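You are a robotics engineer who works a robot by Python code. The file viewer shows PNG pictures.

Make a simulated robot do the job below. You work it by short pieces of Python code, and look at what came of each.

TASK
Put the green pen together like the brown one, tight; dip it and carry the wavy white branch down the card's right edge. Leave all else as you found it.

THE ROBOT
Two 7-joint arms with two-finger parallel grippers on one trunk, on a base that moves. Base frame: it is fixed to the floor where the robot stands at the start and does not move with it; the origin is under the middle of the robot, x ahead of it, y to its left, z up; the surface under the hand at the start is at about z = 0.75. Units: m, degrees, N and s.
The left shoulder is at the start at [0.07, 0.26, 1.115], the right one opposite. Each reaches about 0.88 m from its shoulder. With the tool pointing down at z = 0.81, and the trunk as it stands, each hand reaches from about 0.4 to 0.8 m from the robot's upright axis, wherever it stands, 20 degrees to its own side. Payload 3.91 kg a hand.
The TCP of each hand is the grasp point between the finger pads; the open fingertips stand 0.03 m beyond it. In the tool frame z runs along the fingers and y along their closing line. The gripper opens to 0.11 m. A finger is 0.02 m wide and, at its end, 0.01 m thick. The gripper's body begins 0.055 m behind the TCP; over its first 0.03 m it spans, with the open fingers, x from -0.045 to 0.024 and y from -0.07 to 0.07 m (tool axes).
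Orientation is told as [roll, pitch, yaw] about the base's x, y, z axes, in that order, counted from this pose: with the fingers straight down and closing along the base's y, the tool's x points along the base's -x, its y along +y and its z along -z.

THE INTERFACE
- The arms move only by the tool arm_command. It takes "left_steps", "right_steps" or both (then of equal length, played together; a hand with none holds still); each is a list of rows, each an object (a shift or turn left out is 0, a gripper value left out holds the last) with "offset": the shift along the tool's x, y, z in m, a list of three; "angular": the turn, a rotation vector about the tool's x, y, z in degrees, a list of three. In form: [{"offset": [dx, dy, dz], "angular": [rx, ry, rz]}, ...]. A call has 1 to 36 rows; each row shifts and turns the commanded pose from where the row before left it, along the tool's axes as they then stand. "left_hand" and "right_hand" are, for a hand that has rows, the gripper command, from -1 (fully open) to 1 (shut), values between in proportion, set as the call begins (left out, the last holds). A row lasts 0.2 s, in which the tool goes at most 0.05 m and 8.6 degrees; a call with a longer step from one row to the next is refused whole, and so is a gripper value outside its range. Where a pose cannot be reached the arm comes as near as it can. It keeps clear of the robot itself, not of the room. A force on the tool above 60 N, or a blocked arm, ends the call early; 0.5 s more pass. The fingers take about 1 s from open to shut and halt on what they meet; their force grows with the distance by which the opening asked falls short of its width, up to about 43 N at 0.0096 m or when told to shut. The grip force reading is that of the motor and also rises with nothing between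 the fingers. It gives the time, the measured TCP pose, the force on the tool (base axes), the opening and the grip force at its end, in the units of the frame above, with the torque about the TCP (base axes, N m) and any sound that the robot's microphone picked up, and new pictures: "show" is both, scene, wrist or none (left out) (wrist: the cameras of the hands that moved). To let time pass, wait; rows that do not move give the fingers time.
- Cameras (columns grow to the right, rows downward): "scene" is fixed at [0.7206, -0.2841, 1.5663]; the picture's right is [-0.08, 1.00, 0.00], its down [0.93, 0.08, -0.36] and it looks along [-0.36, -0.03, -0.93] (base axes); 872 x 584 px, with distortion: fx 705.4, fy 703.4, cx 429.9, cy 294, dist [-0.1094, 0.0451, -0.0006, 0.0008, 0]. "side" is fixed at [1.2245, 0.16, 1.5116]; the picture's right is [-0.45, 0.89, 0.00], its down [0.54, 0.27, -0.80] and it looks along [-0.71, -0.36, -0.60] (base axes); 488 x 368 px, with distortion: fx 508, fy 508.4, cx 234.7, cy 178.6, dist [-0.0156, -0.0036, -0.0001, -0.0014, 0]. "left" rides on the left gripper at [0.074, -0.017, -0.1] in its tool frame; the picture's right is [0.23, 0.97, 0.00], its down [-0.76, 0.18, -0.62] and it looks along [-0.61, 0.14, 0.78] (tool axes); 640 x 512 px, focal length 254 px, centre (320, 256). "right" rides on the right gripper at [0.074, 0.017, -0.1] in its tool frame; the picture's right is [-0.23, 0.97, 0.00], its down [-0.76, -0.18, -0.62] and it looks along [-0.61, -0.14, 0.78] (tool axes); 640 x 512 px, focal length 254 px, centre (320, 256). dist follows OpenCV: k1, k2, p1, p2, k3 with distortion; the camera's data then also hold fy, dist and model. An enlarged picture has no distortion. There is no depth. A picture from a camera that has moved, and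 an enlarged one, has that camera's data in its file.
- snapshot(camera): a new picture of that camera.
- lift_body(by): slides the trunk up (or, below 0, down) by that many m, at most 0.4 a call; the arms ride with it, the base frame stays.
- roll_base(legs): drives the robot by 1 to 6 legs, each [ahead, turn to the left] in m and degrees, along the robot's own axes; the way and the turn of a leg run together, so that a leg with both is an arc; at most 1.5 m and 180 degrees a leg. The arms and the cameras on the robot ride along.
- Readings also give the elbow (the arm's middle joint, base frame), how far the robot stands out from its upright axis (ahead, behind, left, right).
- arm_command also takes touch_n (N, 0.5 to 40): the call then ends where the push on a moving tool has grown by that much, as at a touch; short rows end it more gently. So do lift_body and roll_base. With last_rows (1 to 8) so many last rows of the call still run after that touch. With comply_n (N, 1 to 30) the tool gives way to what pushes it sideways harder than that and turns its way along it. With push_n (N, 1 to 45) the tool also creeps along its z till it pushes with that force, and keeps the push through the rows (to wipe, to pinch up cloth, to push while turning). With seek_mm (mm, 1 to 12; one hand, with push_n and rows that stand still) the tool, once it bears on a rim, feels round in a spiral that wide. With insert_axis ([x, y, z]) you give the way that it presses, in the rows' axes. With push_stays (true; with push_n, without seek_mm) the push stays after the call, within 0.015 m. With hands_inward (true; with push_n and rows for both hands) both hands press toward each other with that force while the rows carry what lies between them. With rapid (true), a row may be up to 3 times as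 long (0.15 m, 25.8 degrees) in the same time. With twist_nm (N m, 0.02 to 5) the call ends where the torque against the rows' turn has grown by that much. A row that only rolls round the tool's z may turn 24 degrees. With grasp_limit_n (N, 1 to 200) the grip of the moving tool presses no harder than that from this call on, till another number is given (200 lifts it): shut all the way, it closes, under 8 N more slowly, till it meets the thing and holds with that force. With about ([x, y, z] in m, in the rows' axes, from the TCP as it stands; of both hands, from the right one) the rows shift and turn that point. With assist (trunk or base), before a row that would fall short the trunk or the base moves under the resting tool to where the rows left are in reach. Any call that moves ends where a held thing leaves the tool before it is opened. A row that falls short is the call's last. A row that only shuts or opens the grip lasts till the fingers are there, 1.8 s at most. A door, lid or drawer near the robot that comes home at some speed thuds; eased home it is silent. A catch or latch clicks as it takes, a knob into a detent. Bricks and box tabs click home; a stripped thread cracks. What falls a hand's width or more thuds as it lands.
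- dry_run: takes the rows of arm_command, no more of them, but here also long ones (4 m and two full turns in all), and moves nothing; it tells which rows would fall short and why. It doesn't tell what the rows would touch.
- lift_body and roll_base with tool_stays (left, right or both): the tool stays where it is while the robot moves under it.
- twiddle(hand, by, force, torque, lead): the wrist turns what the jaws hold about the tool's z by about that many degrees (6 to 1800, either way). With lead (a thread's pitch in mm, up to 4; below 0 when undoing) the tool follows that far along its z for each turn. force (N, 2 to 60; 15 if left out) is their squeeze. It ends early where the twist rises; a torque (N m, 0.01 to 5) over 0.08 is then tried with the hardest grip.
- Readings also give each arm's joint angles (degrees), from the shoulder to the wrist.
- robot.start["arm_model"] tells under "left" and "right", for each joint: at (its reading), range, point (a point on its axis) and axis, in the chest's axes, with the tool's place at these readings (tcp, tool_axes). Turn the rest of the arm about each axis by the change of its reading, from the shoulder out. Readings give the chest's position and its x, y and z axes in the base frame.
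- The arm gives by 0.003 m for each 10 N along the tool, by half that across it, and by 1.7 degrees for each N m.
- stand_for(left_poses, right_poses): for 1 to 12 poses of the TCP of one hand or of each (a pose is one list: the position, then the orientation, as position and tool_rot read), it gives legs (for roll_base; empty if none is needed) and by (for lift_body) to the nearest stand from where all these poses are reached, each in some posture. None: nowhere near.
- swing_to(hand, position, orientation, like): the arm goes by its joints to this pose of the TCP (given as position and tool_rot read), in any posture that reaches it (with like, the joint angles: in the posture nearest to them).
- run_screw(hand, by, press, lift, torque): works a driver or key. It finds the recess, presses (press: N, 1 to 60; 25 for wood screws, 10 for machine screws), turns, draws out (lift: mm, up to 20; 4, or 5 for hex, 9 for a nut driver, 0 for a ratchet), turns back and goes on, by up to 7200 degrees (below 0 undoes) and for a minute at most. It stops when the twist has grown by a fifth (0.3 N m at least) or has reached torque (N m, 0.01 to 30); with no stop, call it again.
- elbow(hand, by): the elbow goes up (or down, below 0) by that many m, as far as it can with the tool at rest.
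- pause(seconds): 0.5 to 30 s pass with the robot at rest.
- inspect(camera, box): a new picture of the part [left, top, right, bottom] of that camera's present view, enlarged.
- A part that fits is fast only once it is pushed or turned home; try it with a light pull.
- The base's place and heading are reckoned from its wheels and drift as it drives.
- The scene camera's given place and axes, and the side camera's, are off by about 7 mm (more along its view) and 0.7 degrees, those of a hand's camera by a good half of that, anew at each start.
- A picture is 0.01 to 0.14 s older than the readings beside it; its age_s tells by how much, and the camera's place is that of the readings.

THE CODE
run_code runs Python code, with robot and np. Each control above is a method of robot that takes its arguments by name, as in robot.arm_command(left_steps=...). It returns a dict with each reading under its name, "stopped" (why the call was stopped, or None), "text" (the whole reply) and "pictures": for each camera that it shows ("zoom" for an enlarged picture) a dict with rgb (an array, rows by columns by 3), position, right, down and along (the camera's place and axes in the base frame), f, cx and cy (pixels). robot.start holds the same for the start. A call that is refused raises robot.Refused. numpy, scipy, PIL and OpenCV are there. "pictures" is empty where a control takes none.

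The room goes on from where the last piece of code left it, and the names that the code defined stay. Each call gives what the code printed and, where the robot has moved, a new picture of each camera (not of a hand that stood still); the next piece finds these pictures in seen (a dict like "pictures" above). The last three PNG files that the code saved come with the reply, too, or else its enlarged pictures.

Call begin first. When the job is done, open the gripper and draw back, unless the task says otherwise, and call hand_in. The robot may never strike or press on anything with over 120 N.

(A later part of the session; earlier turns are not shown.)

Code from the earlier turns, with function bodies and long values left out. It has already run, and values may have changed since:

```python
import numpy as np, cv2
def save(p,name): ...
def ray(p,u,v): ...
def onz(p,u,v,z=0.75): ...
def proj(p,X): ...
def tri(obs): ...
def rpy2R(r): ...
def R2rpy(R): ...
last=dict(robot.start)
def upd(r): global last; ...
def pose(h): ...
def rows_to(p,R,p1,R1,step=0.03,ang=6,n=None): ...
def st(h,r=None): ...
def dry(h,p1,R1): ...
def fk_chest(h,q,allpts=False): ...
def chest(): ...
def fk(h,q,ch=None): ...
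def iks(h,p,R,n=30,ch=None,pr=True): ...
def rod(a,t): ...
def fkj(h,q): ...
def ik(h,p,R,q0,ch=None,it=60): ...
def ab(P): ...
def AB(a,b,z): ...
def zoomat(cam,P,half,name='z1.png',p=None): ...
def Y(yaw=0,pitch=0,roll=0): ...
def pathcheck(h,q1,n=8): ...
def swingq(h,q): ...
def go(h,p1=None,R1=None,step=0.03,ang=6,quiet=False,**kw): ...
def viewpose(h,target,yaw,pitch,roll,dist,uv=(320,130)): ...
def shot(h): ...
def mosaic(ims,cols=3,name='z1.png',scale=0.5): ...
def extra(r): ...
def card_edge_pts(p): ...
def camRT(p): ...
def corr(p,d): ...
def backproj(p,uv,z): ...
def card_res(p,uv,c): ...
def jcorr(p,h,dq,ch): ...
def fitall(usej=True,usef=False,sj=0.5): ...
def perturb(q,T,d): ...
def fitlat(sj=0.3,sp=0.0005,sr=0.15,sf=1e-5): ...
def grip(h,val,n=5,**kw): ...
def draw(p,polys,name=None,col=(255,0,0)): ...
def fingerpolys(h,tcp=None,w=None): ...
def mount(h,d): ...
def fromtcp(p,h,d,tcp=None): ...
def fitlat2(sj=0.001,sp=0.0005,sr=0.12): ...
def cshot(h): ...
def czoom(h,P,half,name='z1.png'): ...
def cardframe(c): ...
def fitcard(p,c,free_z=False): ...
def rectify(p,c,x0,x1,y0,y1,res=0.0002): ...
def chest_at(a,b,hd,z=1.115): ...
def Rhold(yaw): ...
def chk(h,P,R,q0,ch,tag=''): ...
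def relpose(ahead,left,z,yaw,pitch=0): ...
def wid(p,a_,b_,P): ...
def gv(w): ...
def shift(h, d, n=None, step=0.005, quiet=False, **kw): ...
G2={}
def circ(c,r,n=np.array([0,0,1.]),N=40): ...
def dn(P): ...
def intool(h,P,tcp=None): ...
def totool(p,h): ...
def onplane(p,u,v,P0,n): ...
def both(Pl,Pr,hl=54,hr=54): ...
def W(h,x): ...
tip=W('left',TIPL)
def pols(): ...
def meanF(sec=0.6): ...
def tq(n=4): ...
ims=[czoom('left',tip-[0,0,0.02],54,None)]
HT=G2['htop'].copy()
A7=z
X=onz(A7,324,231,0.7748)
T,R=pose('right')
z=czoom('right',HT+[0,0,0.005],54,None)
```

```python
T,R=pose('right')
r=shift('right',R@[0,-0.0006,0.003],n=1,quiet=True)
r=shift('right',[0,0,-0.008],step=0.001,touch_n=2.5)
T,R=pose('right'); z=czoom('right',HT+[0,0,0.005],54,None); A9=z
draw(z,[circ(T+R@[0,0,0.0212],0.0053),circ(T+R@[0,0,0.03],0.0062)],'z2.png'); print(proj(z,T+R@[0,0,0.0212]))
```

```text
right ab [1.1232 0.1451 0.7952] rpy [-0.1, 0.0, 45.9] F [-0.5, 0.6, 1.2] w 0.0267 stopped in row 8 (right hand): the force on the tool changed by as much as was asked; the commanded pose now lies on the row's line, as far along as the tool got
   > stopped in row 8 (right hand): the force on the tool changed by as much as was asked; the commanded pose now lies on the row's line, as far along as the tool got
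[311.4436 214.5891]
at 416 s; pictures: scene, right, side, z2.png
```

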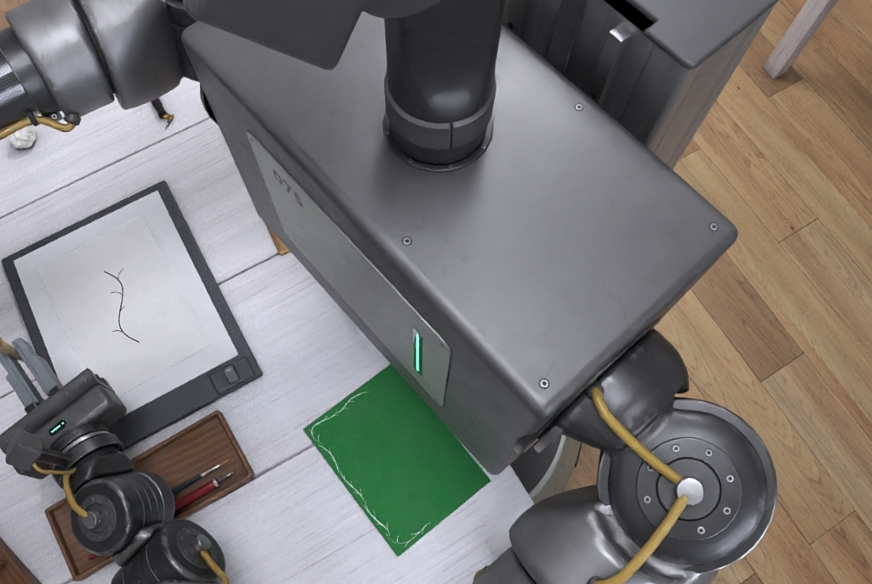

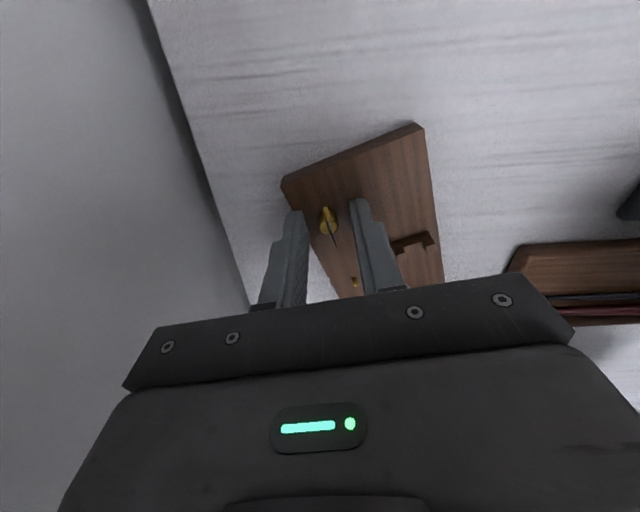

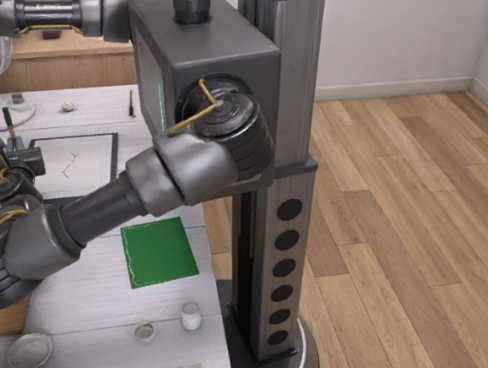

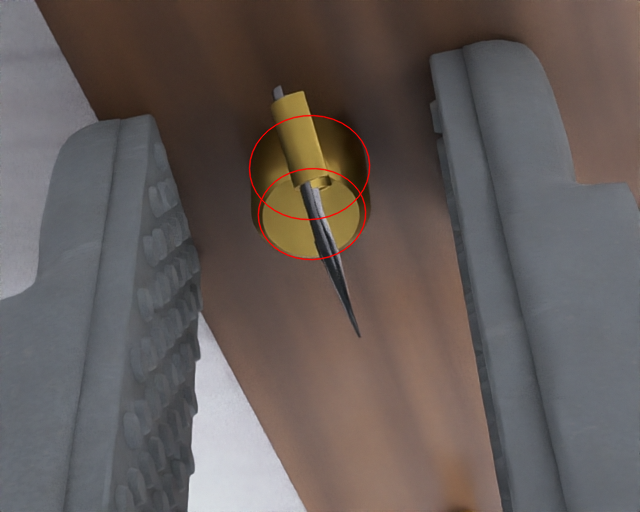

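```python
r=shift('right',[0,0,0.0014],n=1)
grip('right',1,8,grasp_limit_n=25)
r=shift('right',[0,0,0.03],step=0.0015,touch_n=6)
T,R=pose('right'); z=czoom('right',T+R@[0,0,0.028],54,None)
draw(z,[circ(T+R@[0,0,0.0222],0.0053),circ(T+R@[0,0,0.031],0.0062)],'z2.png');
```

```text
right ab [1.1236 0.1448 0.7978] rpy [-0.2, 0.0, 45.9] F [0.6, 0.3, -0.4] w 0.0267 
right w 0.0109 gf 22.5 F [0.0, -0.1, 0.2] 
   > left_mean force: [-0.13, -0.11, -0.19]
   > right_mean force: [-0.19, -0.07, 0.36]
right ab [1.1229 0.1467 0.8269] rpy [-0.1, 0.0, 45.9] F [0.1, 0.6, 0.1] w 0.0109
at 423 s; pictures: scene, right, side, z2.png
```

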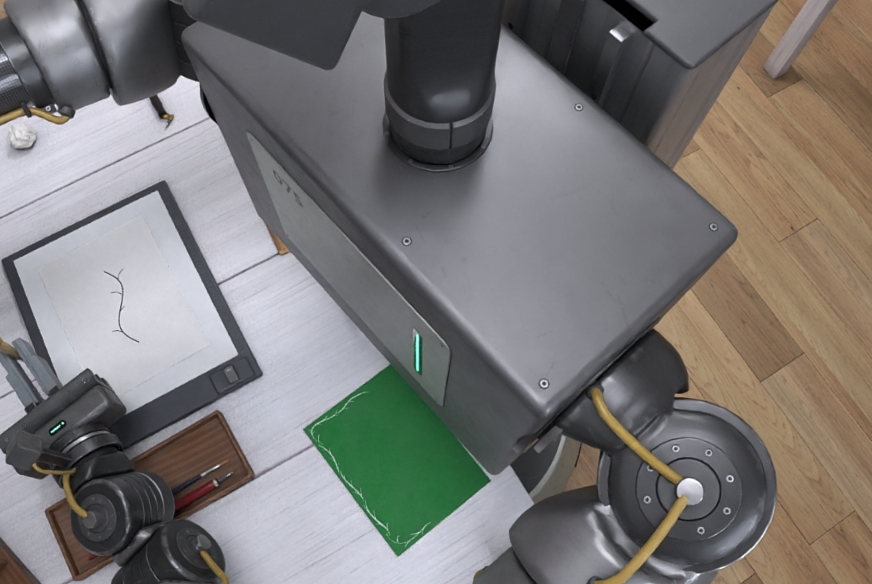

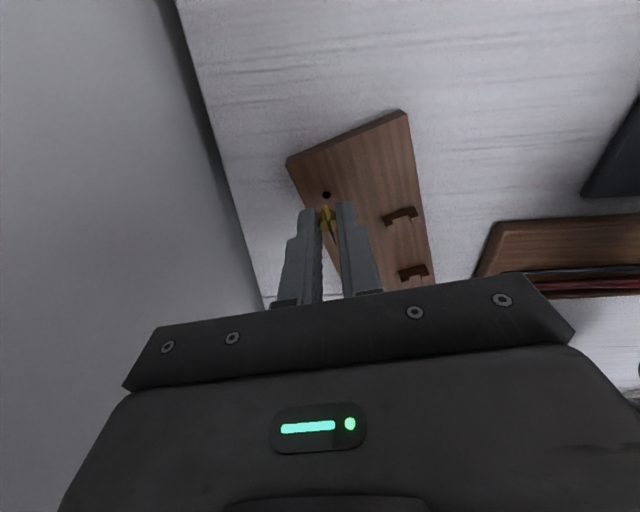

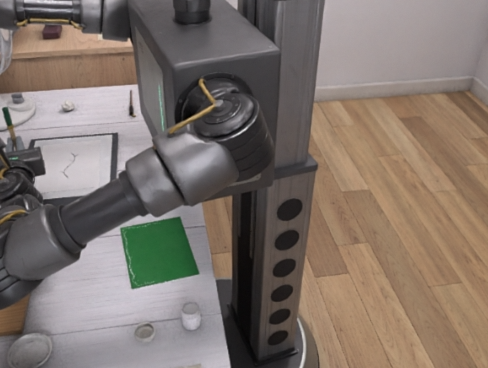

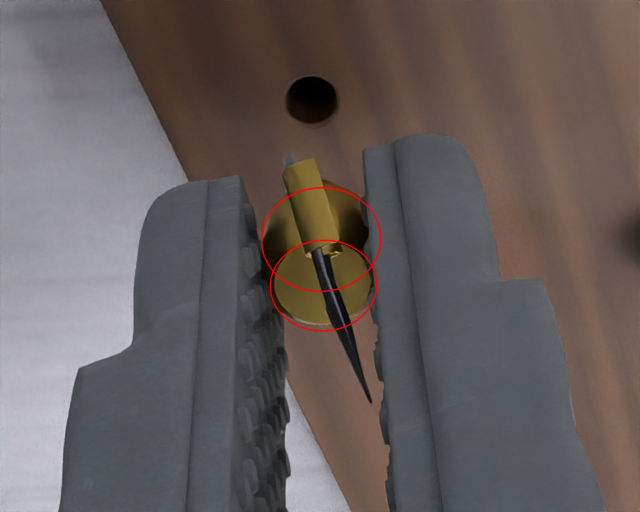

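```python
r=go('right',AB(1.12,0.14,0.93),None,quiet=True)
r=go('right',AB(1.04,0.07,1.02),Y(102),quiet=True)
r=go('right',AB(0.965,0.045,1.02),Y(102),quiet=True)
r=go('right',AB(0.965,0.045,0.975),Y(102),step=0.015)
T,R=pose('right'); H1=czoom('left',T+R@[0,0,0.028],60,'z1.png')
```

```text
right ab [0.9639 0.0451 0.9735] rpy [0.2, 0.1, 46.9] F [0.2, 0.6, 0.2] w 0.0109 J [ 128   35 -121  118  -69   23   79]
at 428 s; pictures: scene, right, side, z1.png
```

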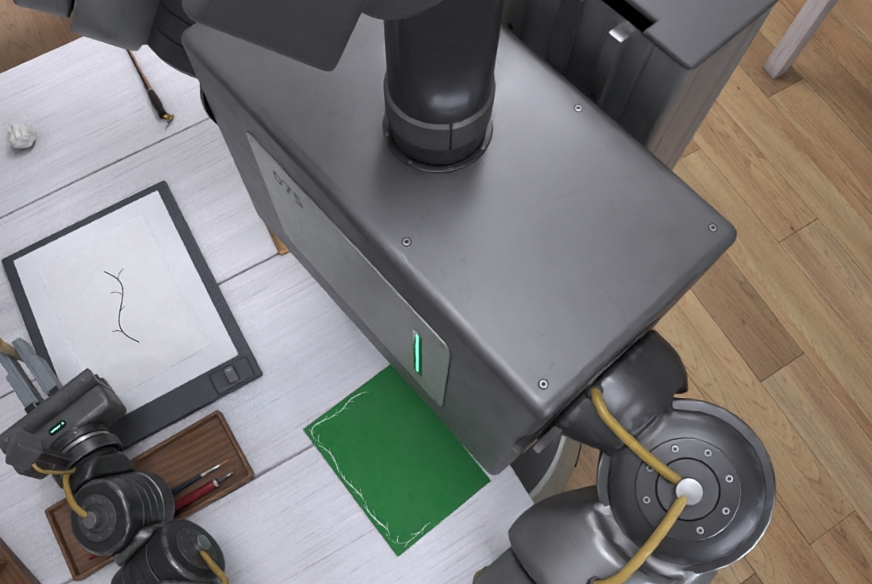

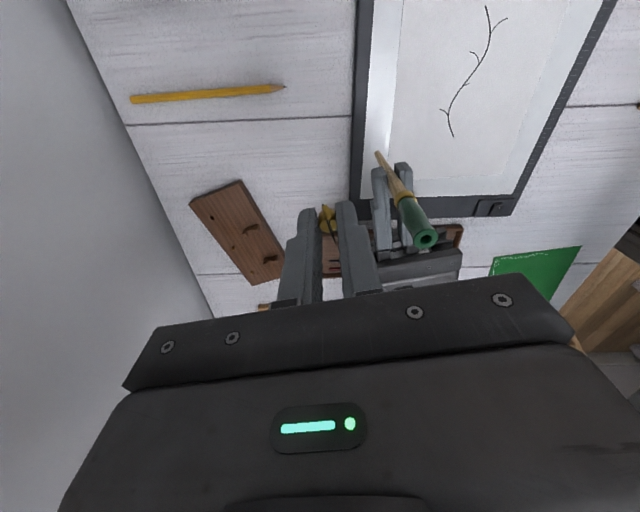

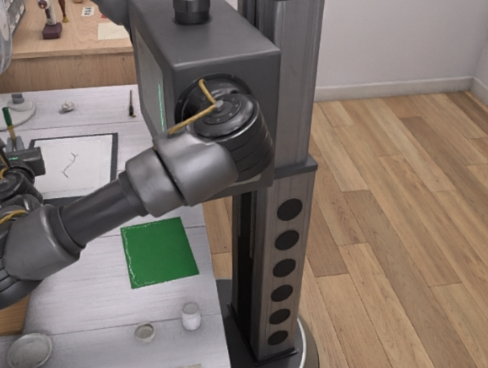

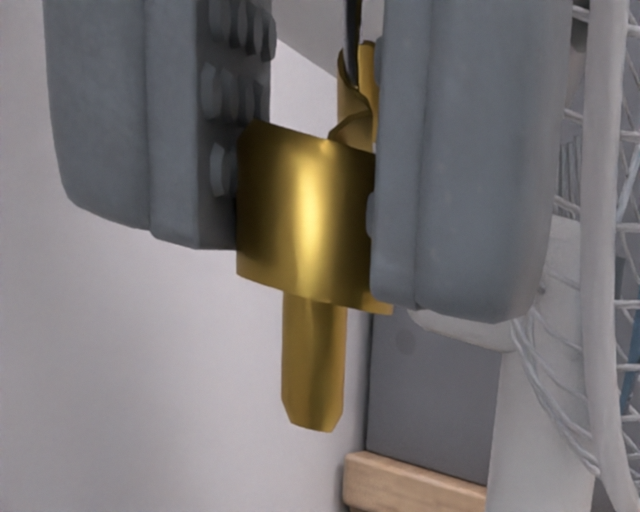

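```python
T,R=pose('right')
for uv in[(314,294),(311,428)]:
    print(intool('right',onplane(H1,*uv,T+R@[0.0005,0,0],R[:,0])))
GTL=np.array([0.0865,-0.0003,0.0205])
r=go('right',AB(0.965,0.045,1.03),None,quiet=True)
gt=W('left',GTL)
r=go('right',gt+[0,0,0.075],Y(32))
r=go('right',gt+[0,0,0.050],Y(32),step=0.008)
ZL,ZR=both(gt+[0,0,0.004],gt+[0,0,0.004])
PL=np.array([0.0005,0,0.0412])
def pols():
    pb=W('right',PL); return [circ(W('left',GTL),0.0067),circ(W('left',GTL),0.0034),circ(pb,0.002),[pb,pb-[0,0,0.02]]]
mosaic([draw(ZL,pols()),draw(ZR,pols())],2,'z1.png',1); mosaic([ZL,ZR],2,'z2.png',1)
print([proj(z,X).round(1) for z in(ZL,ZR) for X in (W('left',GTL),W('right',PL))])
```

```text
[ 0.0005 -0.0004  0.0305]
[ 0.0005 -0.0003  0.0395]
right ab [0.9123 0.0499 1.0341] rpy [-0.2, 0.1, -23.4] F [-1.1, 0.2, -0.1] w 0.0109 J [ 138   36 -117  127  -70   32  158] 
right ab [0.9093 0.0484 1.0129] rpy [-0.1, -0.4, -22.9] F [-0.4, -0.5, 0.1] w 0.0109 J [ 135   36 -117  129  -68   28  159] 
[array([300.4, 219.9]), array([377.2,  -9.1]), array([318. , 237.3]), array([317.2, 277. ])]
at 433 s; pictures: scene, right, left, side, z1.png, z2.png
```

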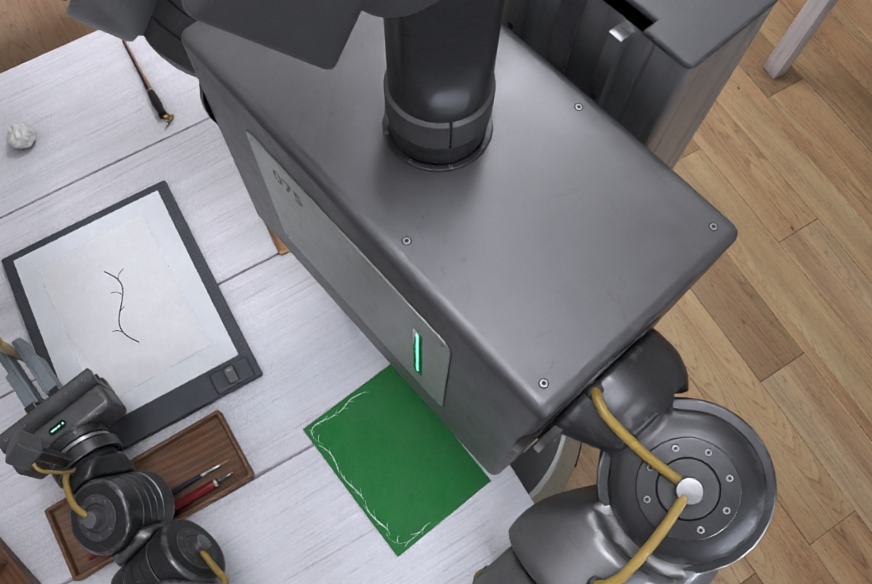

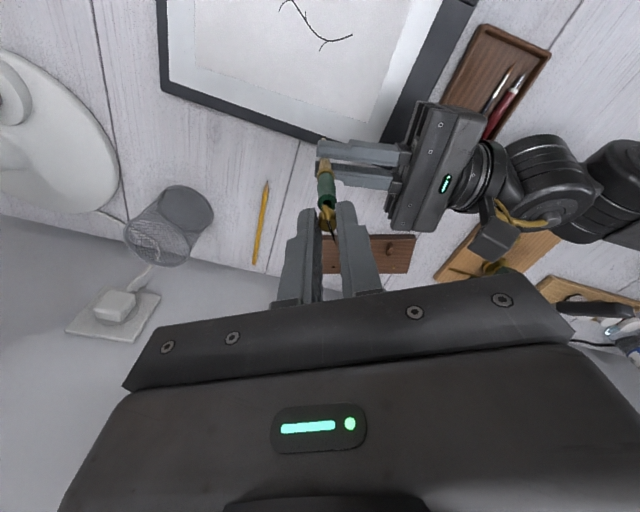

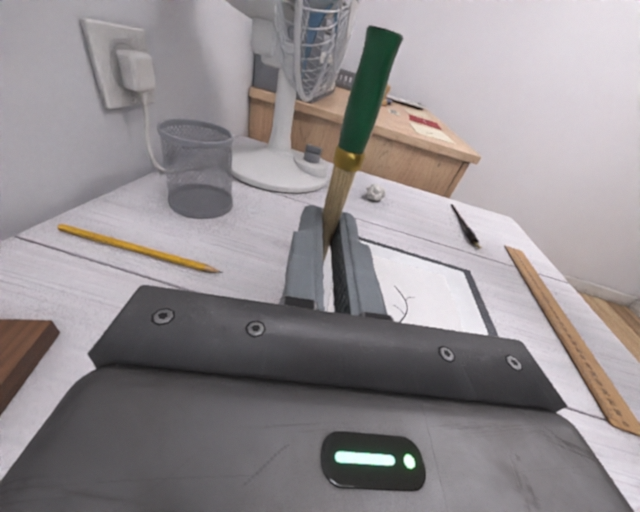

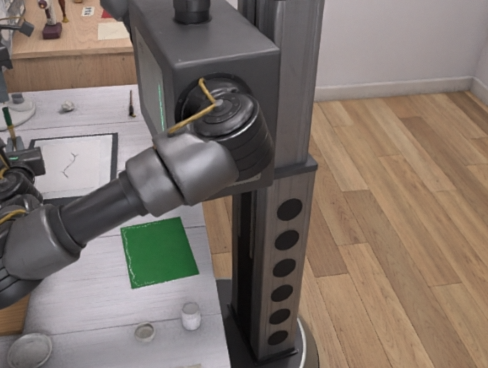

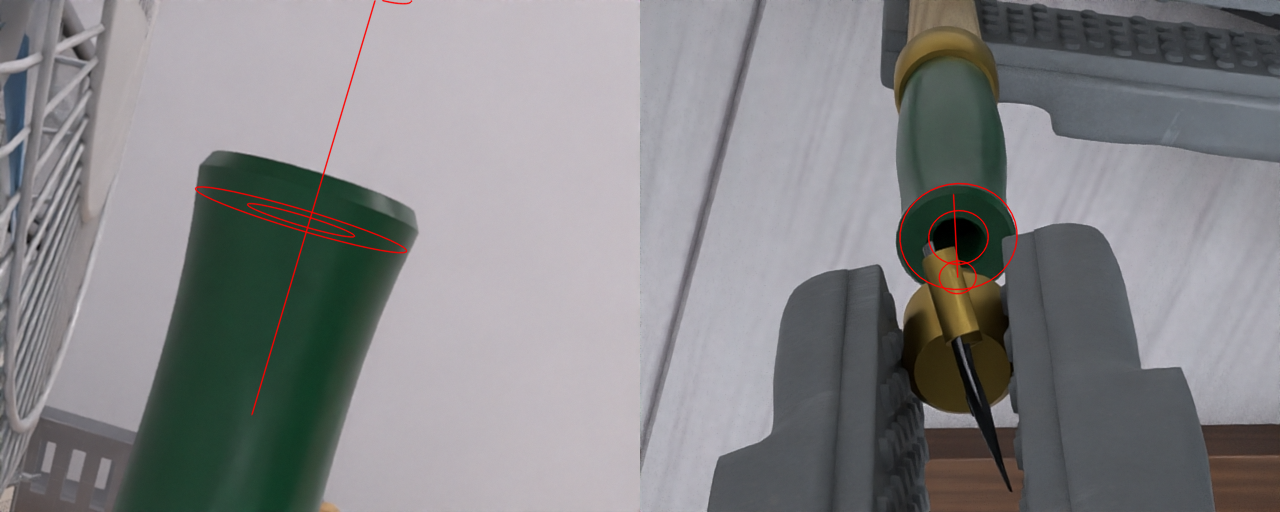

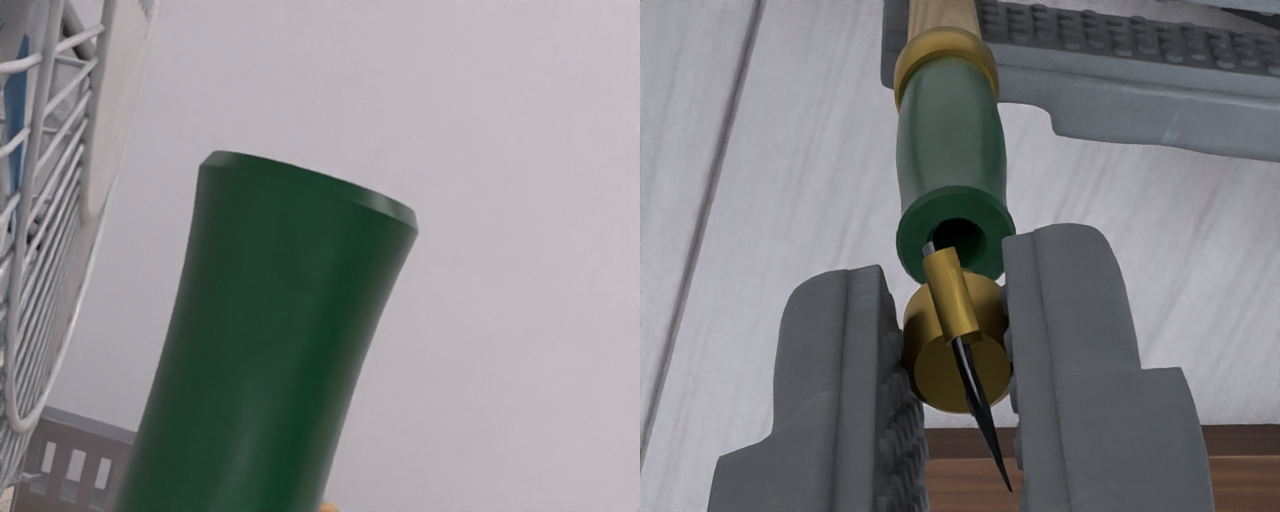

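```python
gt,e=tri([(ZL,313,182),(ZR,317,243)]); GTL=intool('left',gt); print(GTL,e)
PL=np.array([0.0005,-0.0001,0.0398])
d=gt-W('right',PL); print(ab(d)*1000)
r=shift('right',[d[0],d[1],d[2]+0.0025],n=3)
ZL,ZR=both(gt+[0,0,0.004],gt+[0,0,0.004])
mosaic([draw(ZL,pols()),draw(ZR,pols())],2,'z1.png',1); mosaic([ZL,ZR],2,'z2.png',1)
print([proj(z,X).round(1) for z in(ZL,ZR) for X in (W('left',GTL),W('right',PL))])
```

```text
[ 0.0883 -0.0001  0.0207] [0.05, 0.05]
[ 0.3362  0.4118 -9.9122]
right ab [0.9096 0.0481 1.0042] rpy [-0.1, -0.4, -22.9] F [-0.4, -0.4, -1.2] w 0.0109 
[array([295.7, 182.7]), array([304.8, 154.6]), array([315.2, 237.5]), array([310.7, 242. ])]
at 434 s; pictures: scene, right, side, z1.png, z2.png
```

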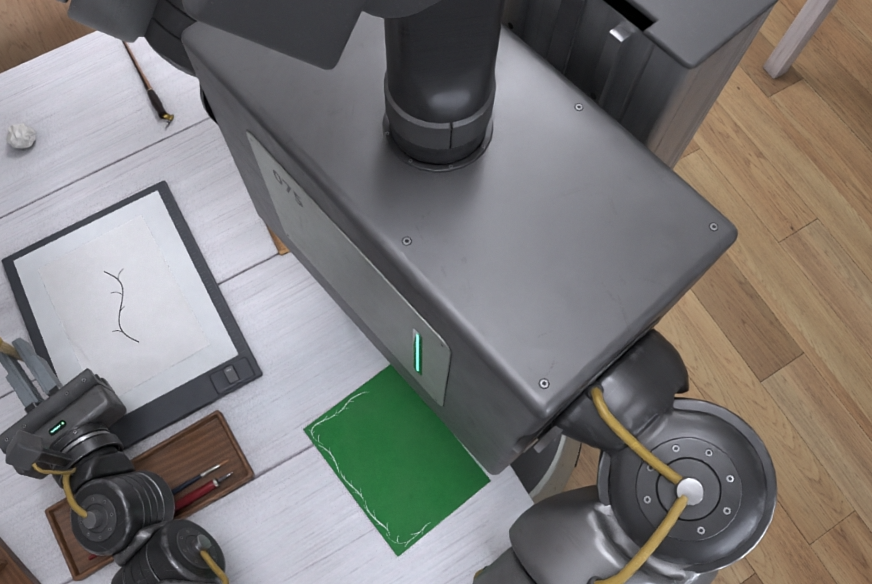

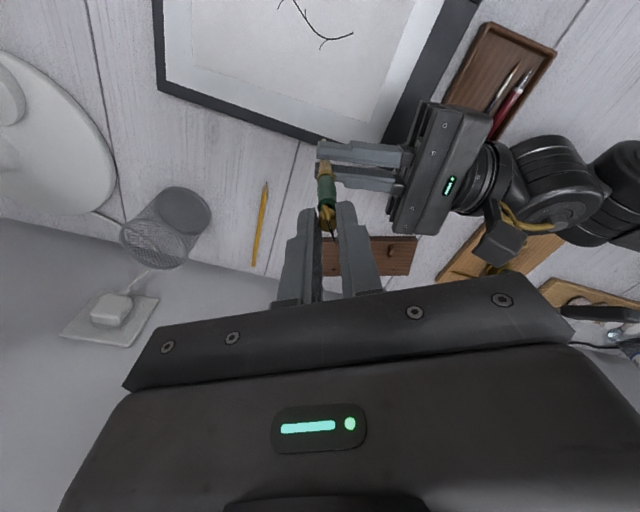

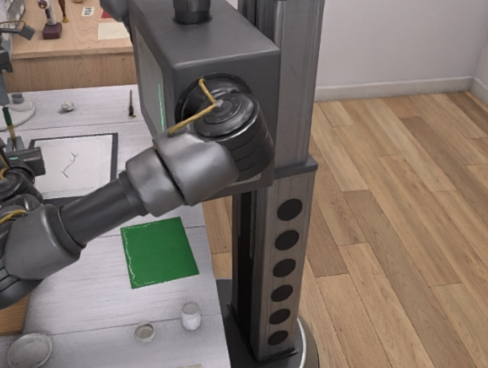

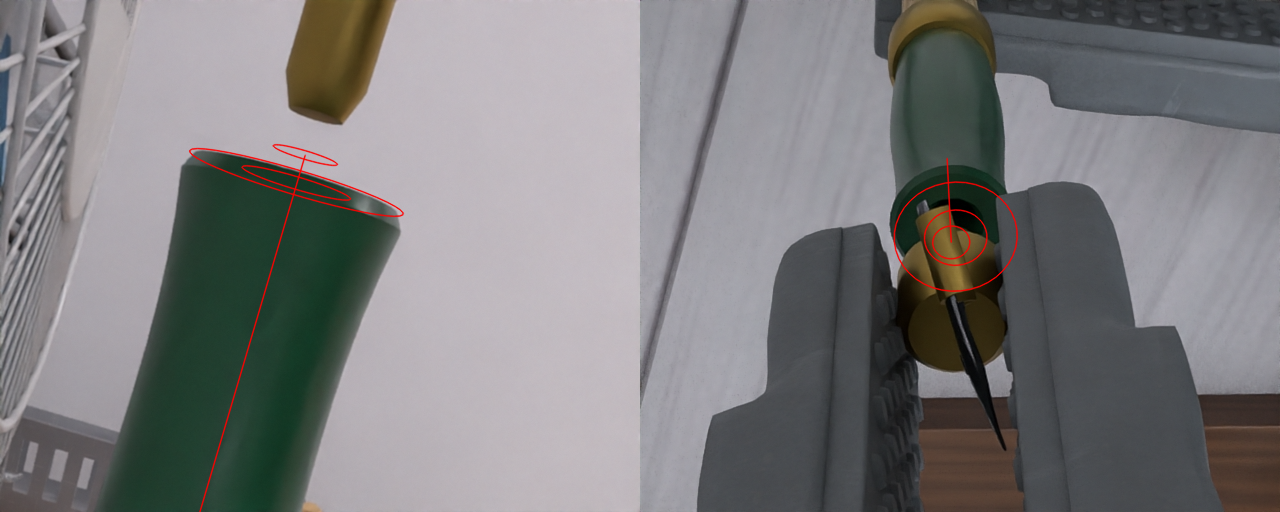

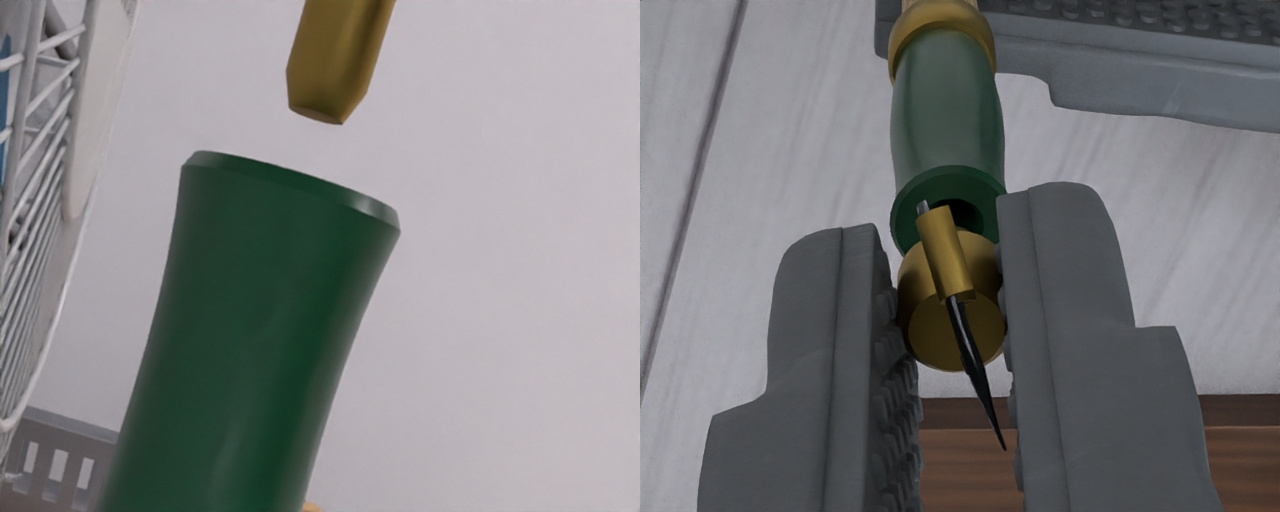

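```python
grip('right',1,3,grasp_limit_n=200)
r=shift('right',[0,0,-0.016],step=0.001,touch_n=4)
print([ab(f) for f in meanF()])
ZL,ZR=both(gt+[0,0,0.004],gt+[0,0,0.004]); mosaic([ZL,ZR],2,'z2.png',1)
```

```text
right w 0.0105 gf 38.8 F [0.2, -0.2, -0.2] 
   > left_mean force: [-0.18, -0.09, -0.45]
   > right_mean force: [0.17, -0.09, -0.34]
right ab [0.9093 0.0486 0.9919] rpy [-0.1, -0.2, -22.8] F [-0.4, -1.8, 0.7] w 0.0105 stopped in row 15 (right hand): the force on the tool changed by as much as was asked; the commanded pose now lies on the row's line, as far along as the tool got
   > heard: snap
   > stopped in row 15 (right hand): the force on the tool changed by as much as was asked; the commanded pose now lies on the row's line, as far along as the tool got
[array([-0.3826,  0.0115, -0.88  ]), array([ 0.4825, -0.0083,  0.38  ])]
at 439 s; pictures: scene, right, left, side, z2.png
```

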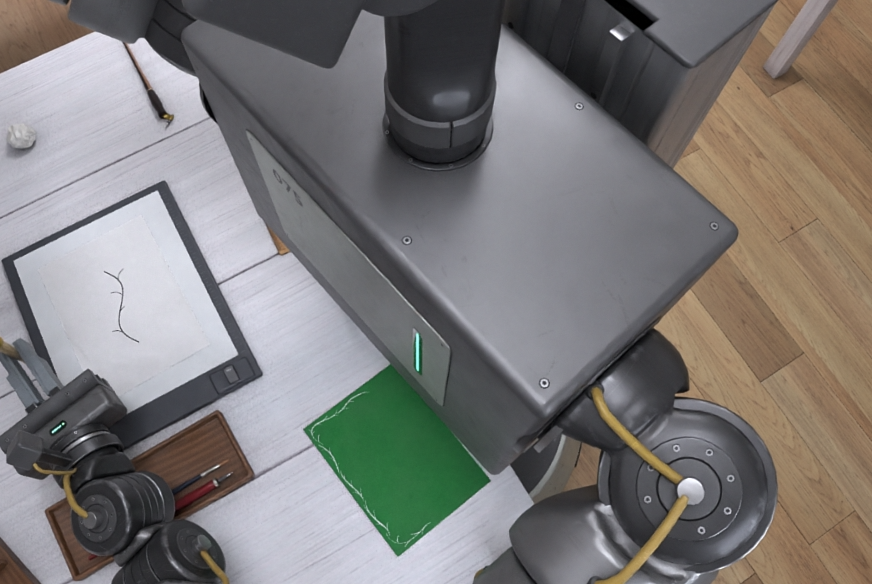

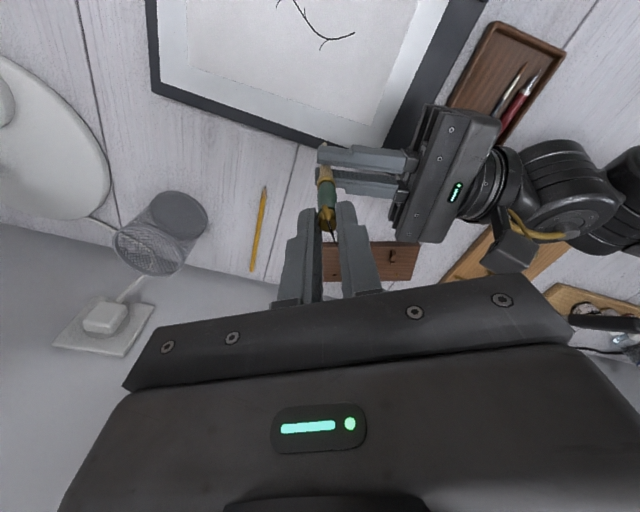

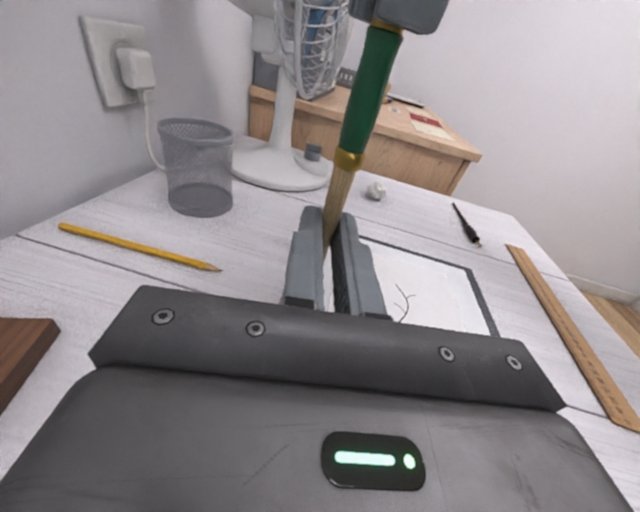

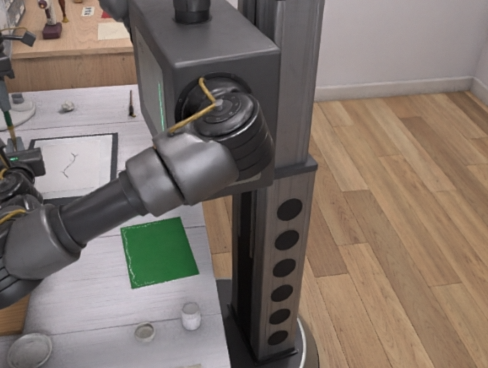

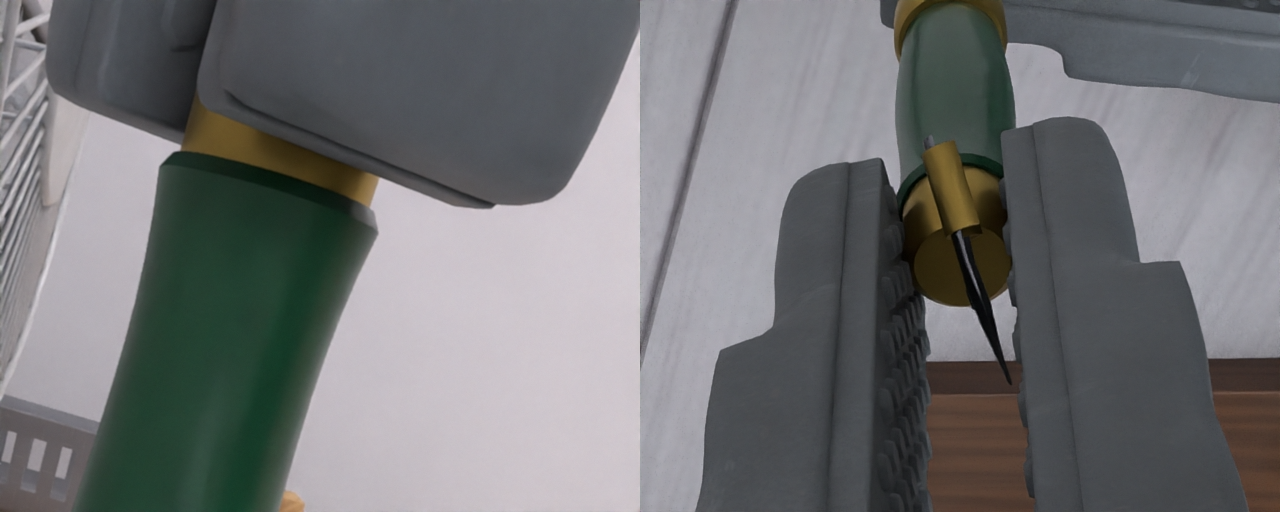

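```python
r=shift('right',[0,0,-0.008],step=0.0007,touch_n=9)
print([ab(f) for f in meanF()])
r=shift('right',[0,0,0.001],n=1,quiet=True); print([ab(f) for f in meanF()])
for i in range(8):
    fl,fr=meanF(); print(ab(fl),ab(fr),pose('right')[0][2])
    if fr[2]<-2.0: break
    r=shift('right',[0,0,0.0008],n=1,quiet=True)
ZL,ZR=both(gt+[0,0,0.004],gt+[0,0,0.004]); mosaic([ZL,ZR],2,'z2.png',1)
```

```text
right ab [0.9086 0.0486 0.9901] rpy [0.0, -0.3, -22.8] F [0.2, -0.1, 2.0] w 0.0105 stopped in row 10 (right hand): the force on the tool changed by as much as was asked; the commanded pose now lies on the row's line, as far along as the tool got
   > stopped in row 10 (right hand): the force on the tool changed by as much as was asked; the commanded pose now lies on the row's line, as far along as the tool got
[array([ 0.0844,  0.0508, -1.38  ]), array([ 0.1024, -0.2548,  0.69  ])]
[array([-0.5465, -0.24  ,  1.24  ]), array([ 0.6979, -0.4154, -1.62  ])]
[-0.4596 -0.2031  1.46  ] [ 0.2728  0.163  -1.76  ] 0.9904
[-0.6619  0.1705  2.69  ] [ 0.5276 -0.2229 -3.19  ] 0.9914
at 445 s; pictures: scene, side, z2.png
```

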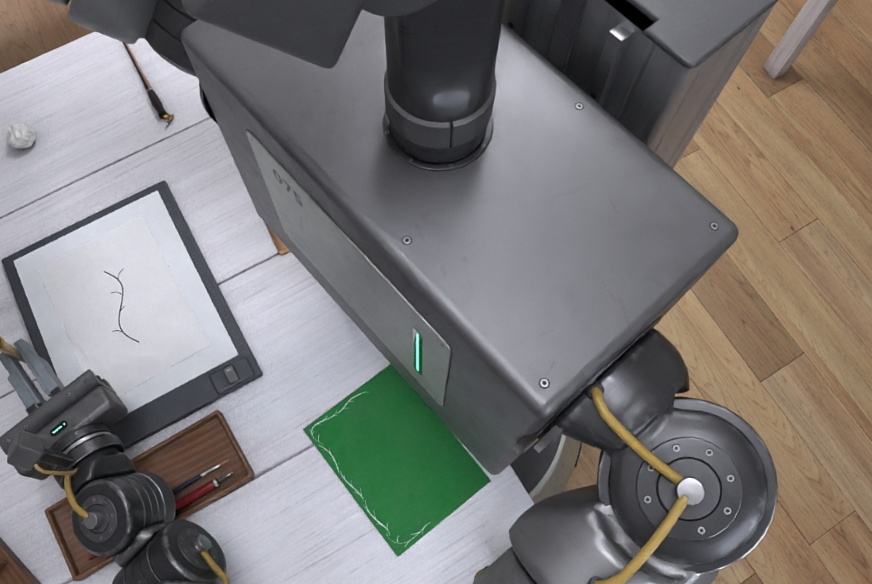

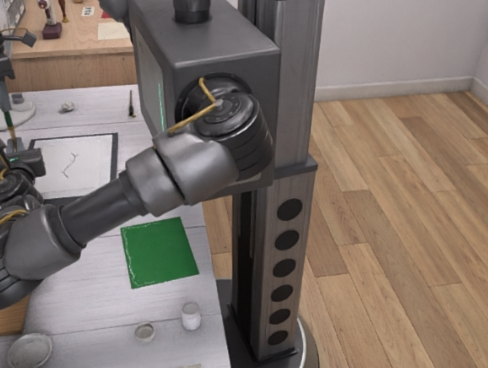

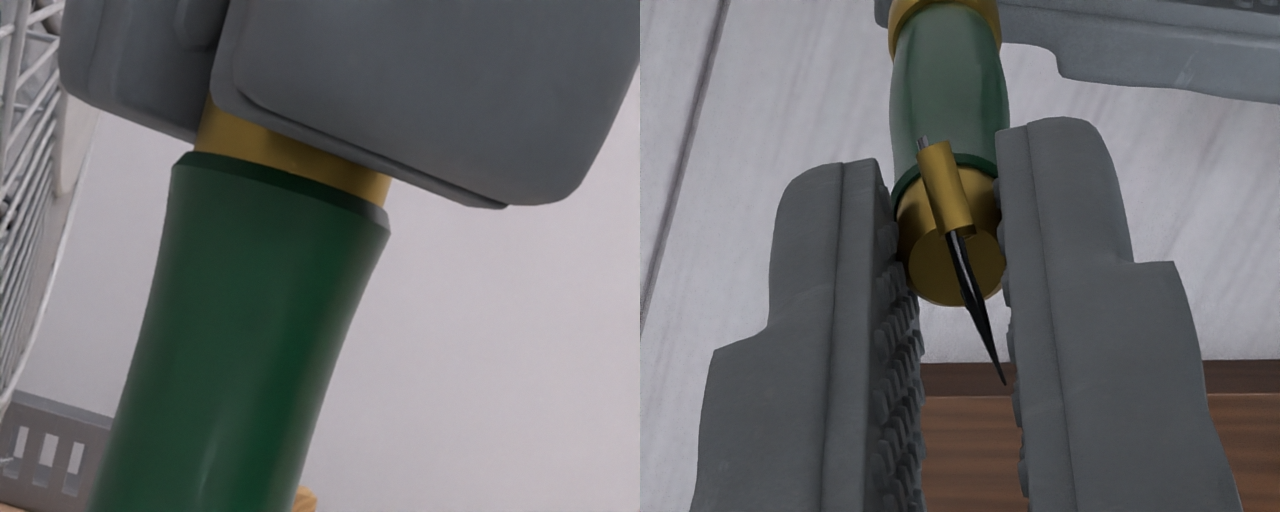

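```python
r=shift('right',[0,0,-0.002],n=2,quiet=True); print([ab(f) for f in meanF()])
grip('right',gv(0.034),5)
r=shift('right',[0,0,0.05],step=0.007)
gt=W('left',GTL)
N1=czoom('right',gt+[0,0,0.012],54,'z1.png')
r=go('right',gt+[0,0,0.075],Y(110),quiet=True)
N2=czoom('right',gt+[0,0,0.012],54,'z2.png')
```

```text
[array([-1.0739,  0.5933,  0.25  ]), array([ 0.8462, -0.6047, -0.77  ])]
right w 0.0338 gf 0.1 F [1.2, -0.1, 0.3] 
   > left_mean force: [-0.05, 0.04, -0.23]
   > right_mean force: [0.04, 0.02, -0.07]
right ab [0.9086 0.0506 1.0394] rpy [-0.1, -0.4, -22.8] F [0.1, 0.1, 0.3] w 0.0338
at 453 s; pictures: scene, right, left, side, z1.png, z2.png
```

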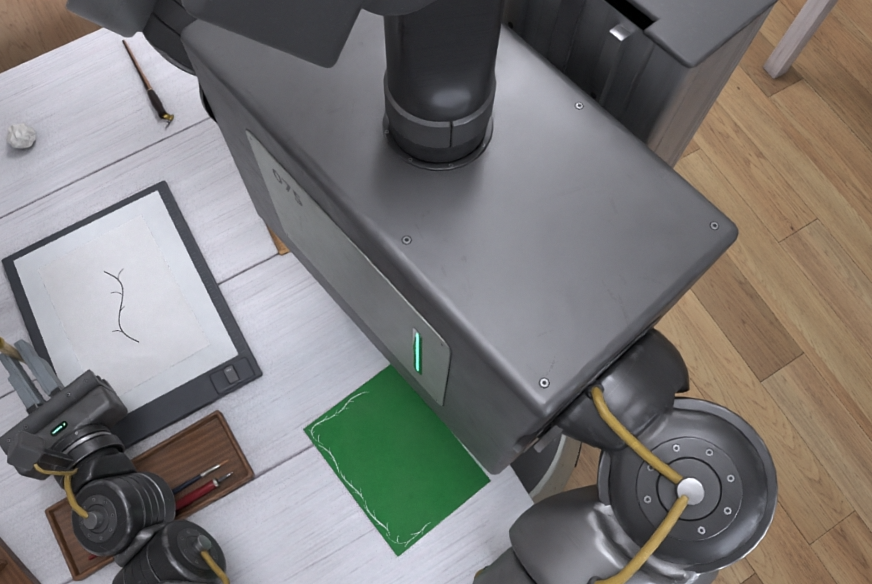

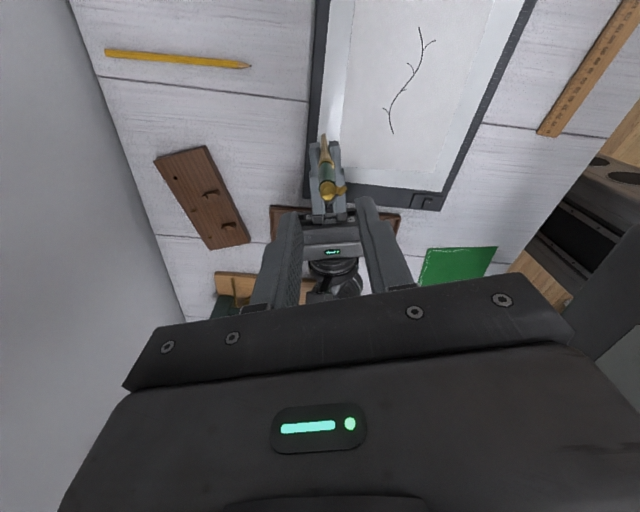

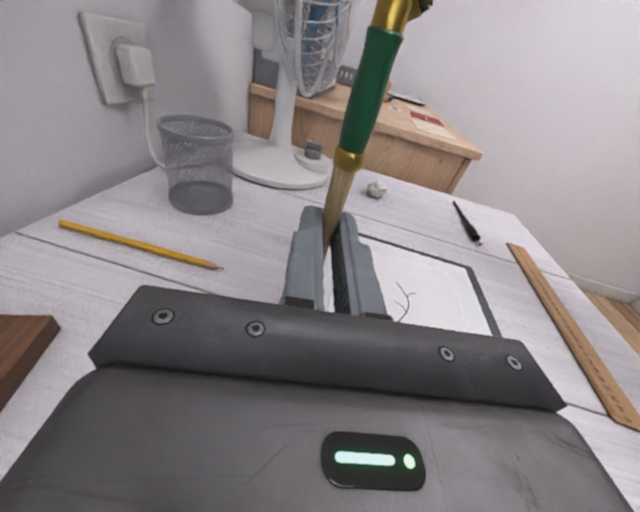

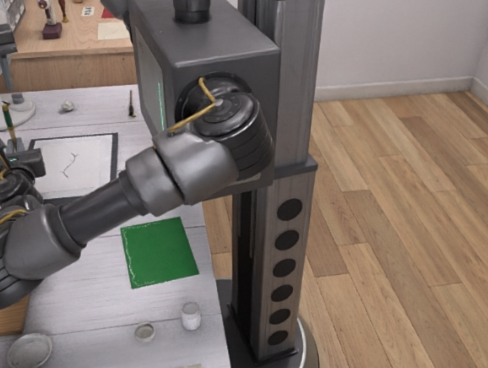

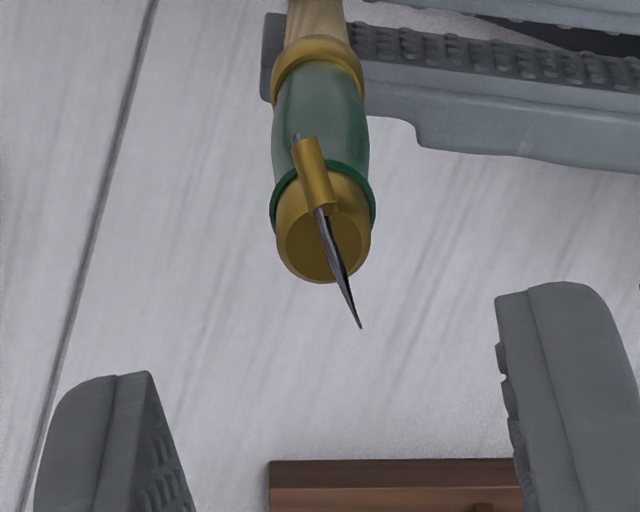

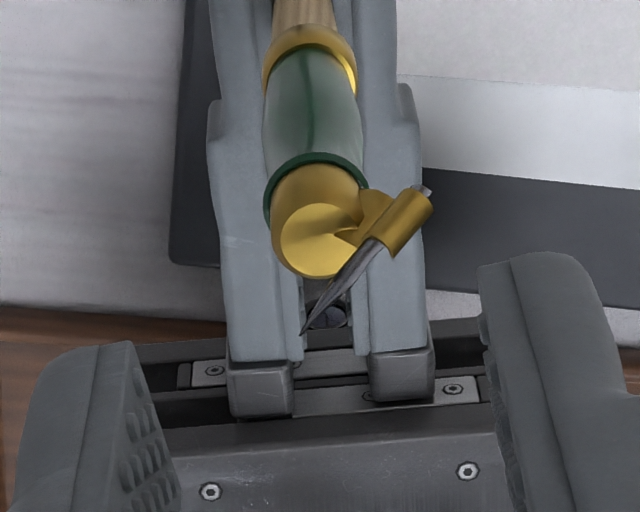

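```python
NL={}
for n,(a_,b_) in dict(tip=((361,329),(300,336)),heel=((296,134),(428,187)),ctop=((324,246),(320,241)),bfront=((320,208),(378,246))).items():
    X,e=tri([(N1,*a_),(N2,*b_)]); NL[n]=intool('left',X); print(n,NL[n]*1000,e)
nd=NL['tip']-NL['heel']; print(nd/np.linalg.norm(nd),np.linalg.norm(nd))
for base in [(0.10,0.2,25),(0.05,0.38,5),(0.08,0.33,12),(0.12,0.42,5)]:
    ch=chest_at(*base); print(base)
    chk('right',AB(0.58,0.185,0.805),Y(259),[100,10,-110,100,-65,10,-80],ch,'write')
    chk('right',AB(0.555,0.50,0.83),Y(70,-40),[90,10,-100,90,-60,-10,100],ch,'dip')
    chk('left',AB(0.62,0.33,0.83),Y(-110,-35),[90,10,-100,90,-60,-10,60],ch,'watch')
```

```text
tip [110.8673  -3.5928  14.8458] [0.39, 0.39]
heel [95.2421 12.9794 24.9268] [0.45, 0.45]
ctop [96.1441 -0.4115 19.666 ] [0.39, 0.39]
bfront [101.3639   6.5423  20.9916] [0.17, 0.17]
[ 0.6273 -0.6653 -0.4047] 0.024908131523607893
(0.1, 0.2, 25)
write right [ 100.   31. -116.  123.  -68.   -4.  -55.] err 0.0 0.0 margin 16 elbow [ 0.65 -0.02  1.16]
dip right [ 76.   8. -85.  99. -60. -39. 120.] err 0.0 0.0 margin 24 elbow [0.62 0.13 1.02]
watch left [  92.  -10. -112.   52.  -56.   47.   28.] err 0.0 0.0 margin 13 elbow [0.43 0.54 1.12]
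(0.05, 0.38, 5)
write right [  99.   31. -115.  104.  -68.    3.  -93.] err 0.0 0.0 margin 16 elbow [ 0.49 -0.02  1.16]
dip right [ 76.  13. -86. 102. -53. -25.  99.] err 0.0 0.0 margin 31 elbow [0.51 0.1  1.03]
watch left [  88.   -4. -102.   55.  -56.   33.   43.] err 0.0 0.0 margin 19 elbow [0.48 0.62 1.1 ]
(0.08, 0.33, 12)
write right [ 100.   35. -115.  117.  -69.   -2.  -77.] err 0.0 0.0 margin 15 elbow [ 0.56 -0.03  1.16]
dip right [ 76.  13. -87. 107. -56. -33. 111.] err 0.0 0.0 margin 28 elbow [0.57 0.11 1.03]
watch left [  89.   -5. -102.   61.  -56.   33.   41.] err 0.0 0.0 margin 18 elbow [0.47 0.62 1.1 ]
(0.12, 0.42, 5)
write right [ 100.   40. -115.  121.  -70.   -3.  -85.] err 0.0 0.0 margin 14 elbow [ 0.53 -0.03  1.15]
dip right [ 77.  18. -90. 120. -55. -33. 112.] err 0.0 0.0 margin 24 elbow [0.58 0.11 1.03]
watch left [ 86.  -2. -96.  74. -55.  19.  55.] err 0.0 0.0 margin 21 elbow [0.55 0.68 1.08]
at 453 s; pictures: none, as the robot has not moved
```

```python
r=go('right',AB(0.92,-0.04,1.08),Y(100),quiet=True)
r=go('left',AB(0.89,0.17,0.97),Rhold(-78)); print(ab(np.array(last['left_elbow'])))
r=upd(robot.roll_base(legs=[[-0.22,0],[0,-50],[-0.24,0],[0,48]])); print(r['stopped'],r['robot x, y, heading'],ab(np.array(r['chest position']))); extra(r)
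print(ab(pose('left')[0]),ab(pose('right')[0]))
```

```text
left ab [0.8891 0.1712 0.9695] rpy [78.1, 89.8, 124.9] F [-0.6, -0.1, -0.2] w 0.0084 J [  82   20 -111  115   20   -3 -107] 
[0.7944 0.6491 1.0492]
None [0.2783, 0.1302, -45.2] [0.0496 0.3041 1.1142]
[0.4859 0.2566 0.9687] [0.5074 0.0455 1.0805]
at 464 s; pictures: scene, right, left, side
```

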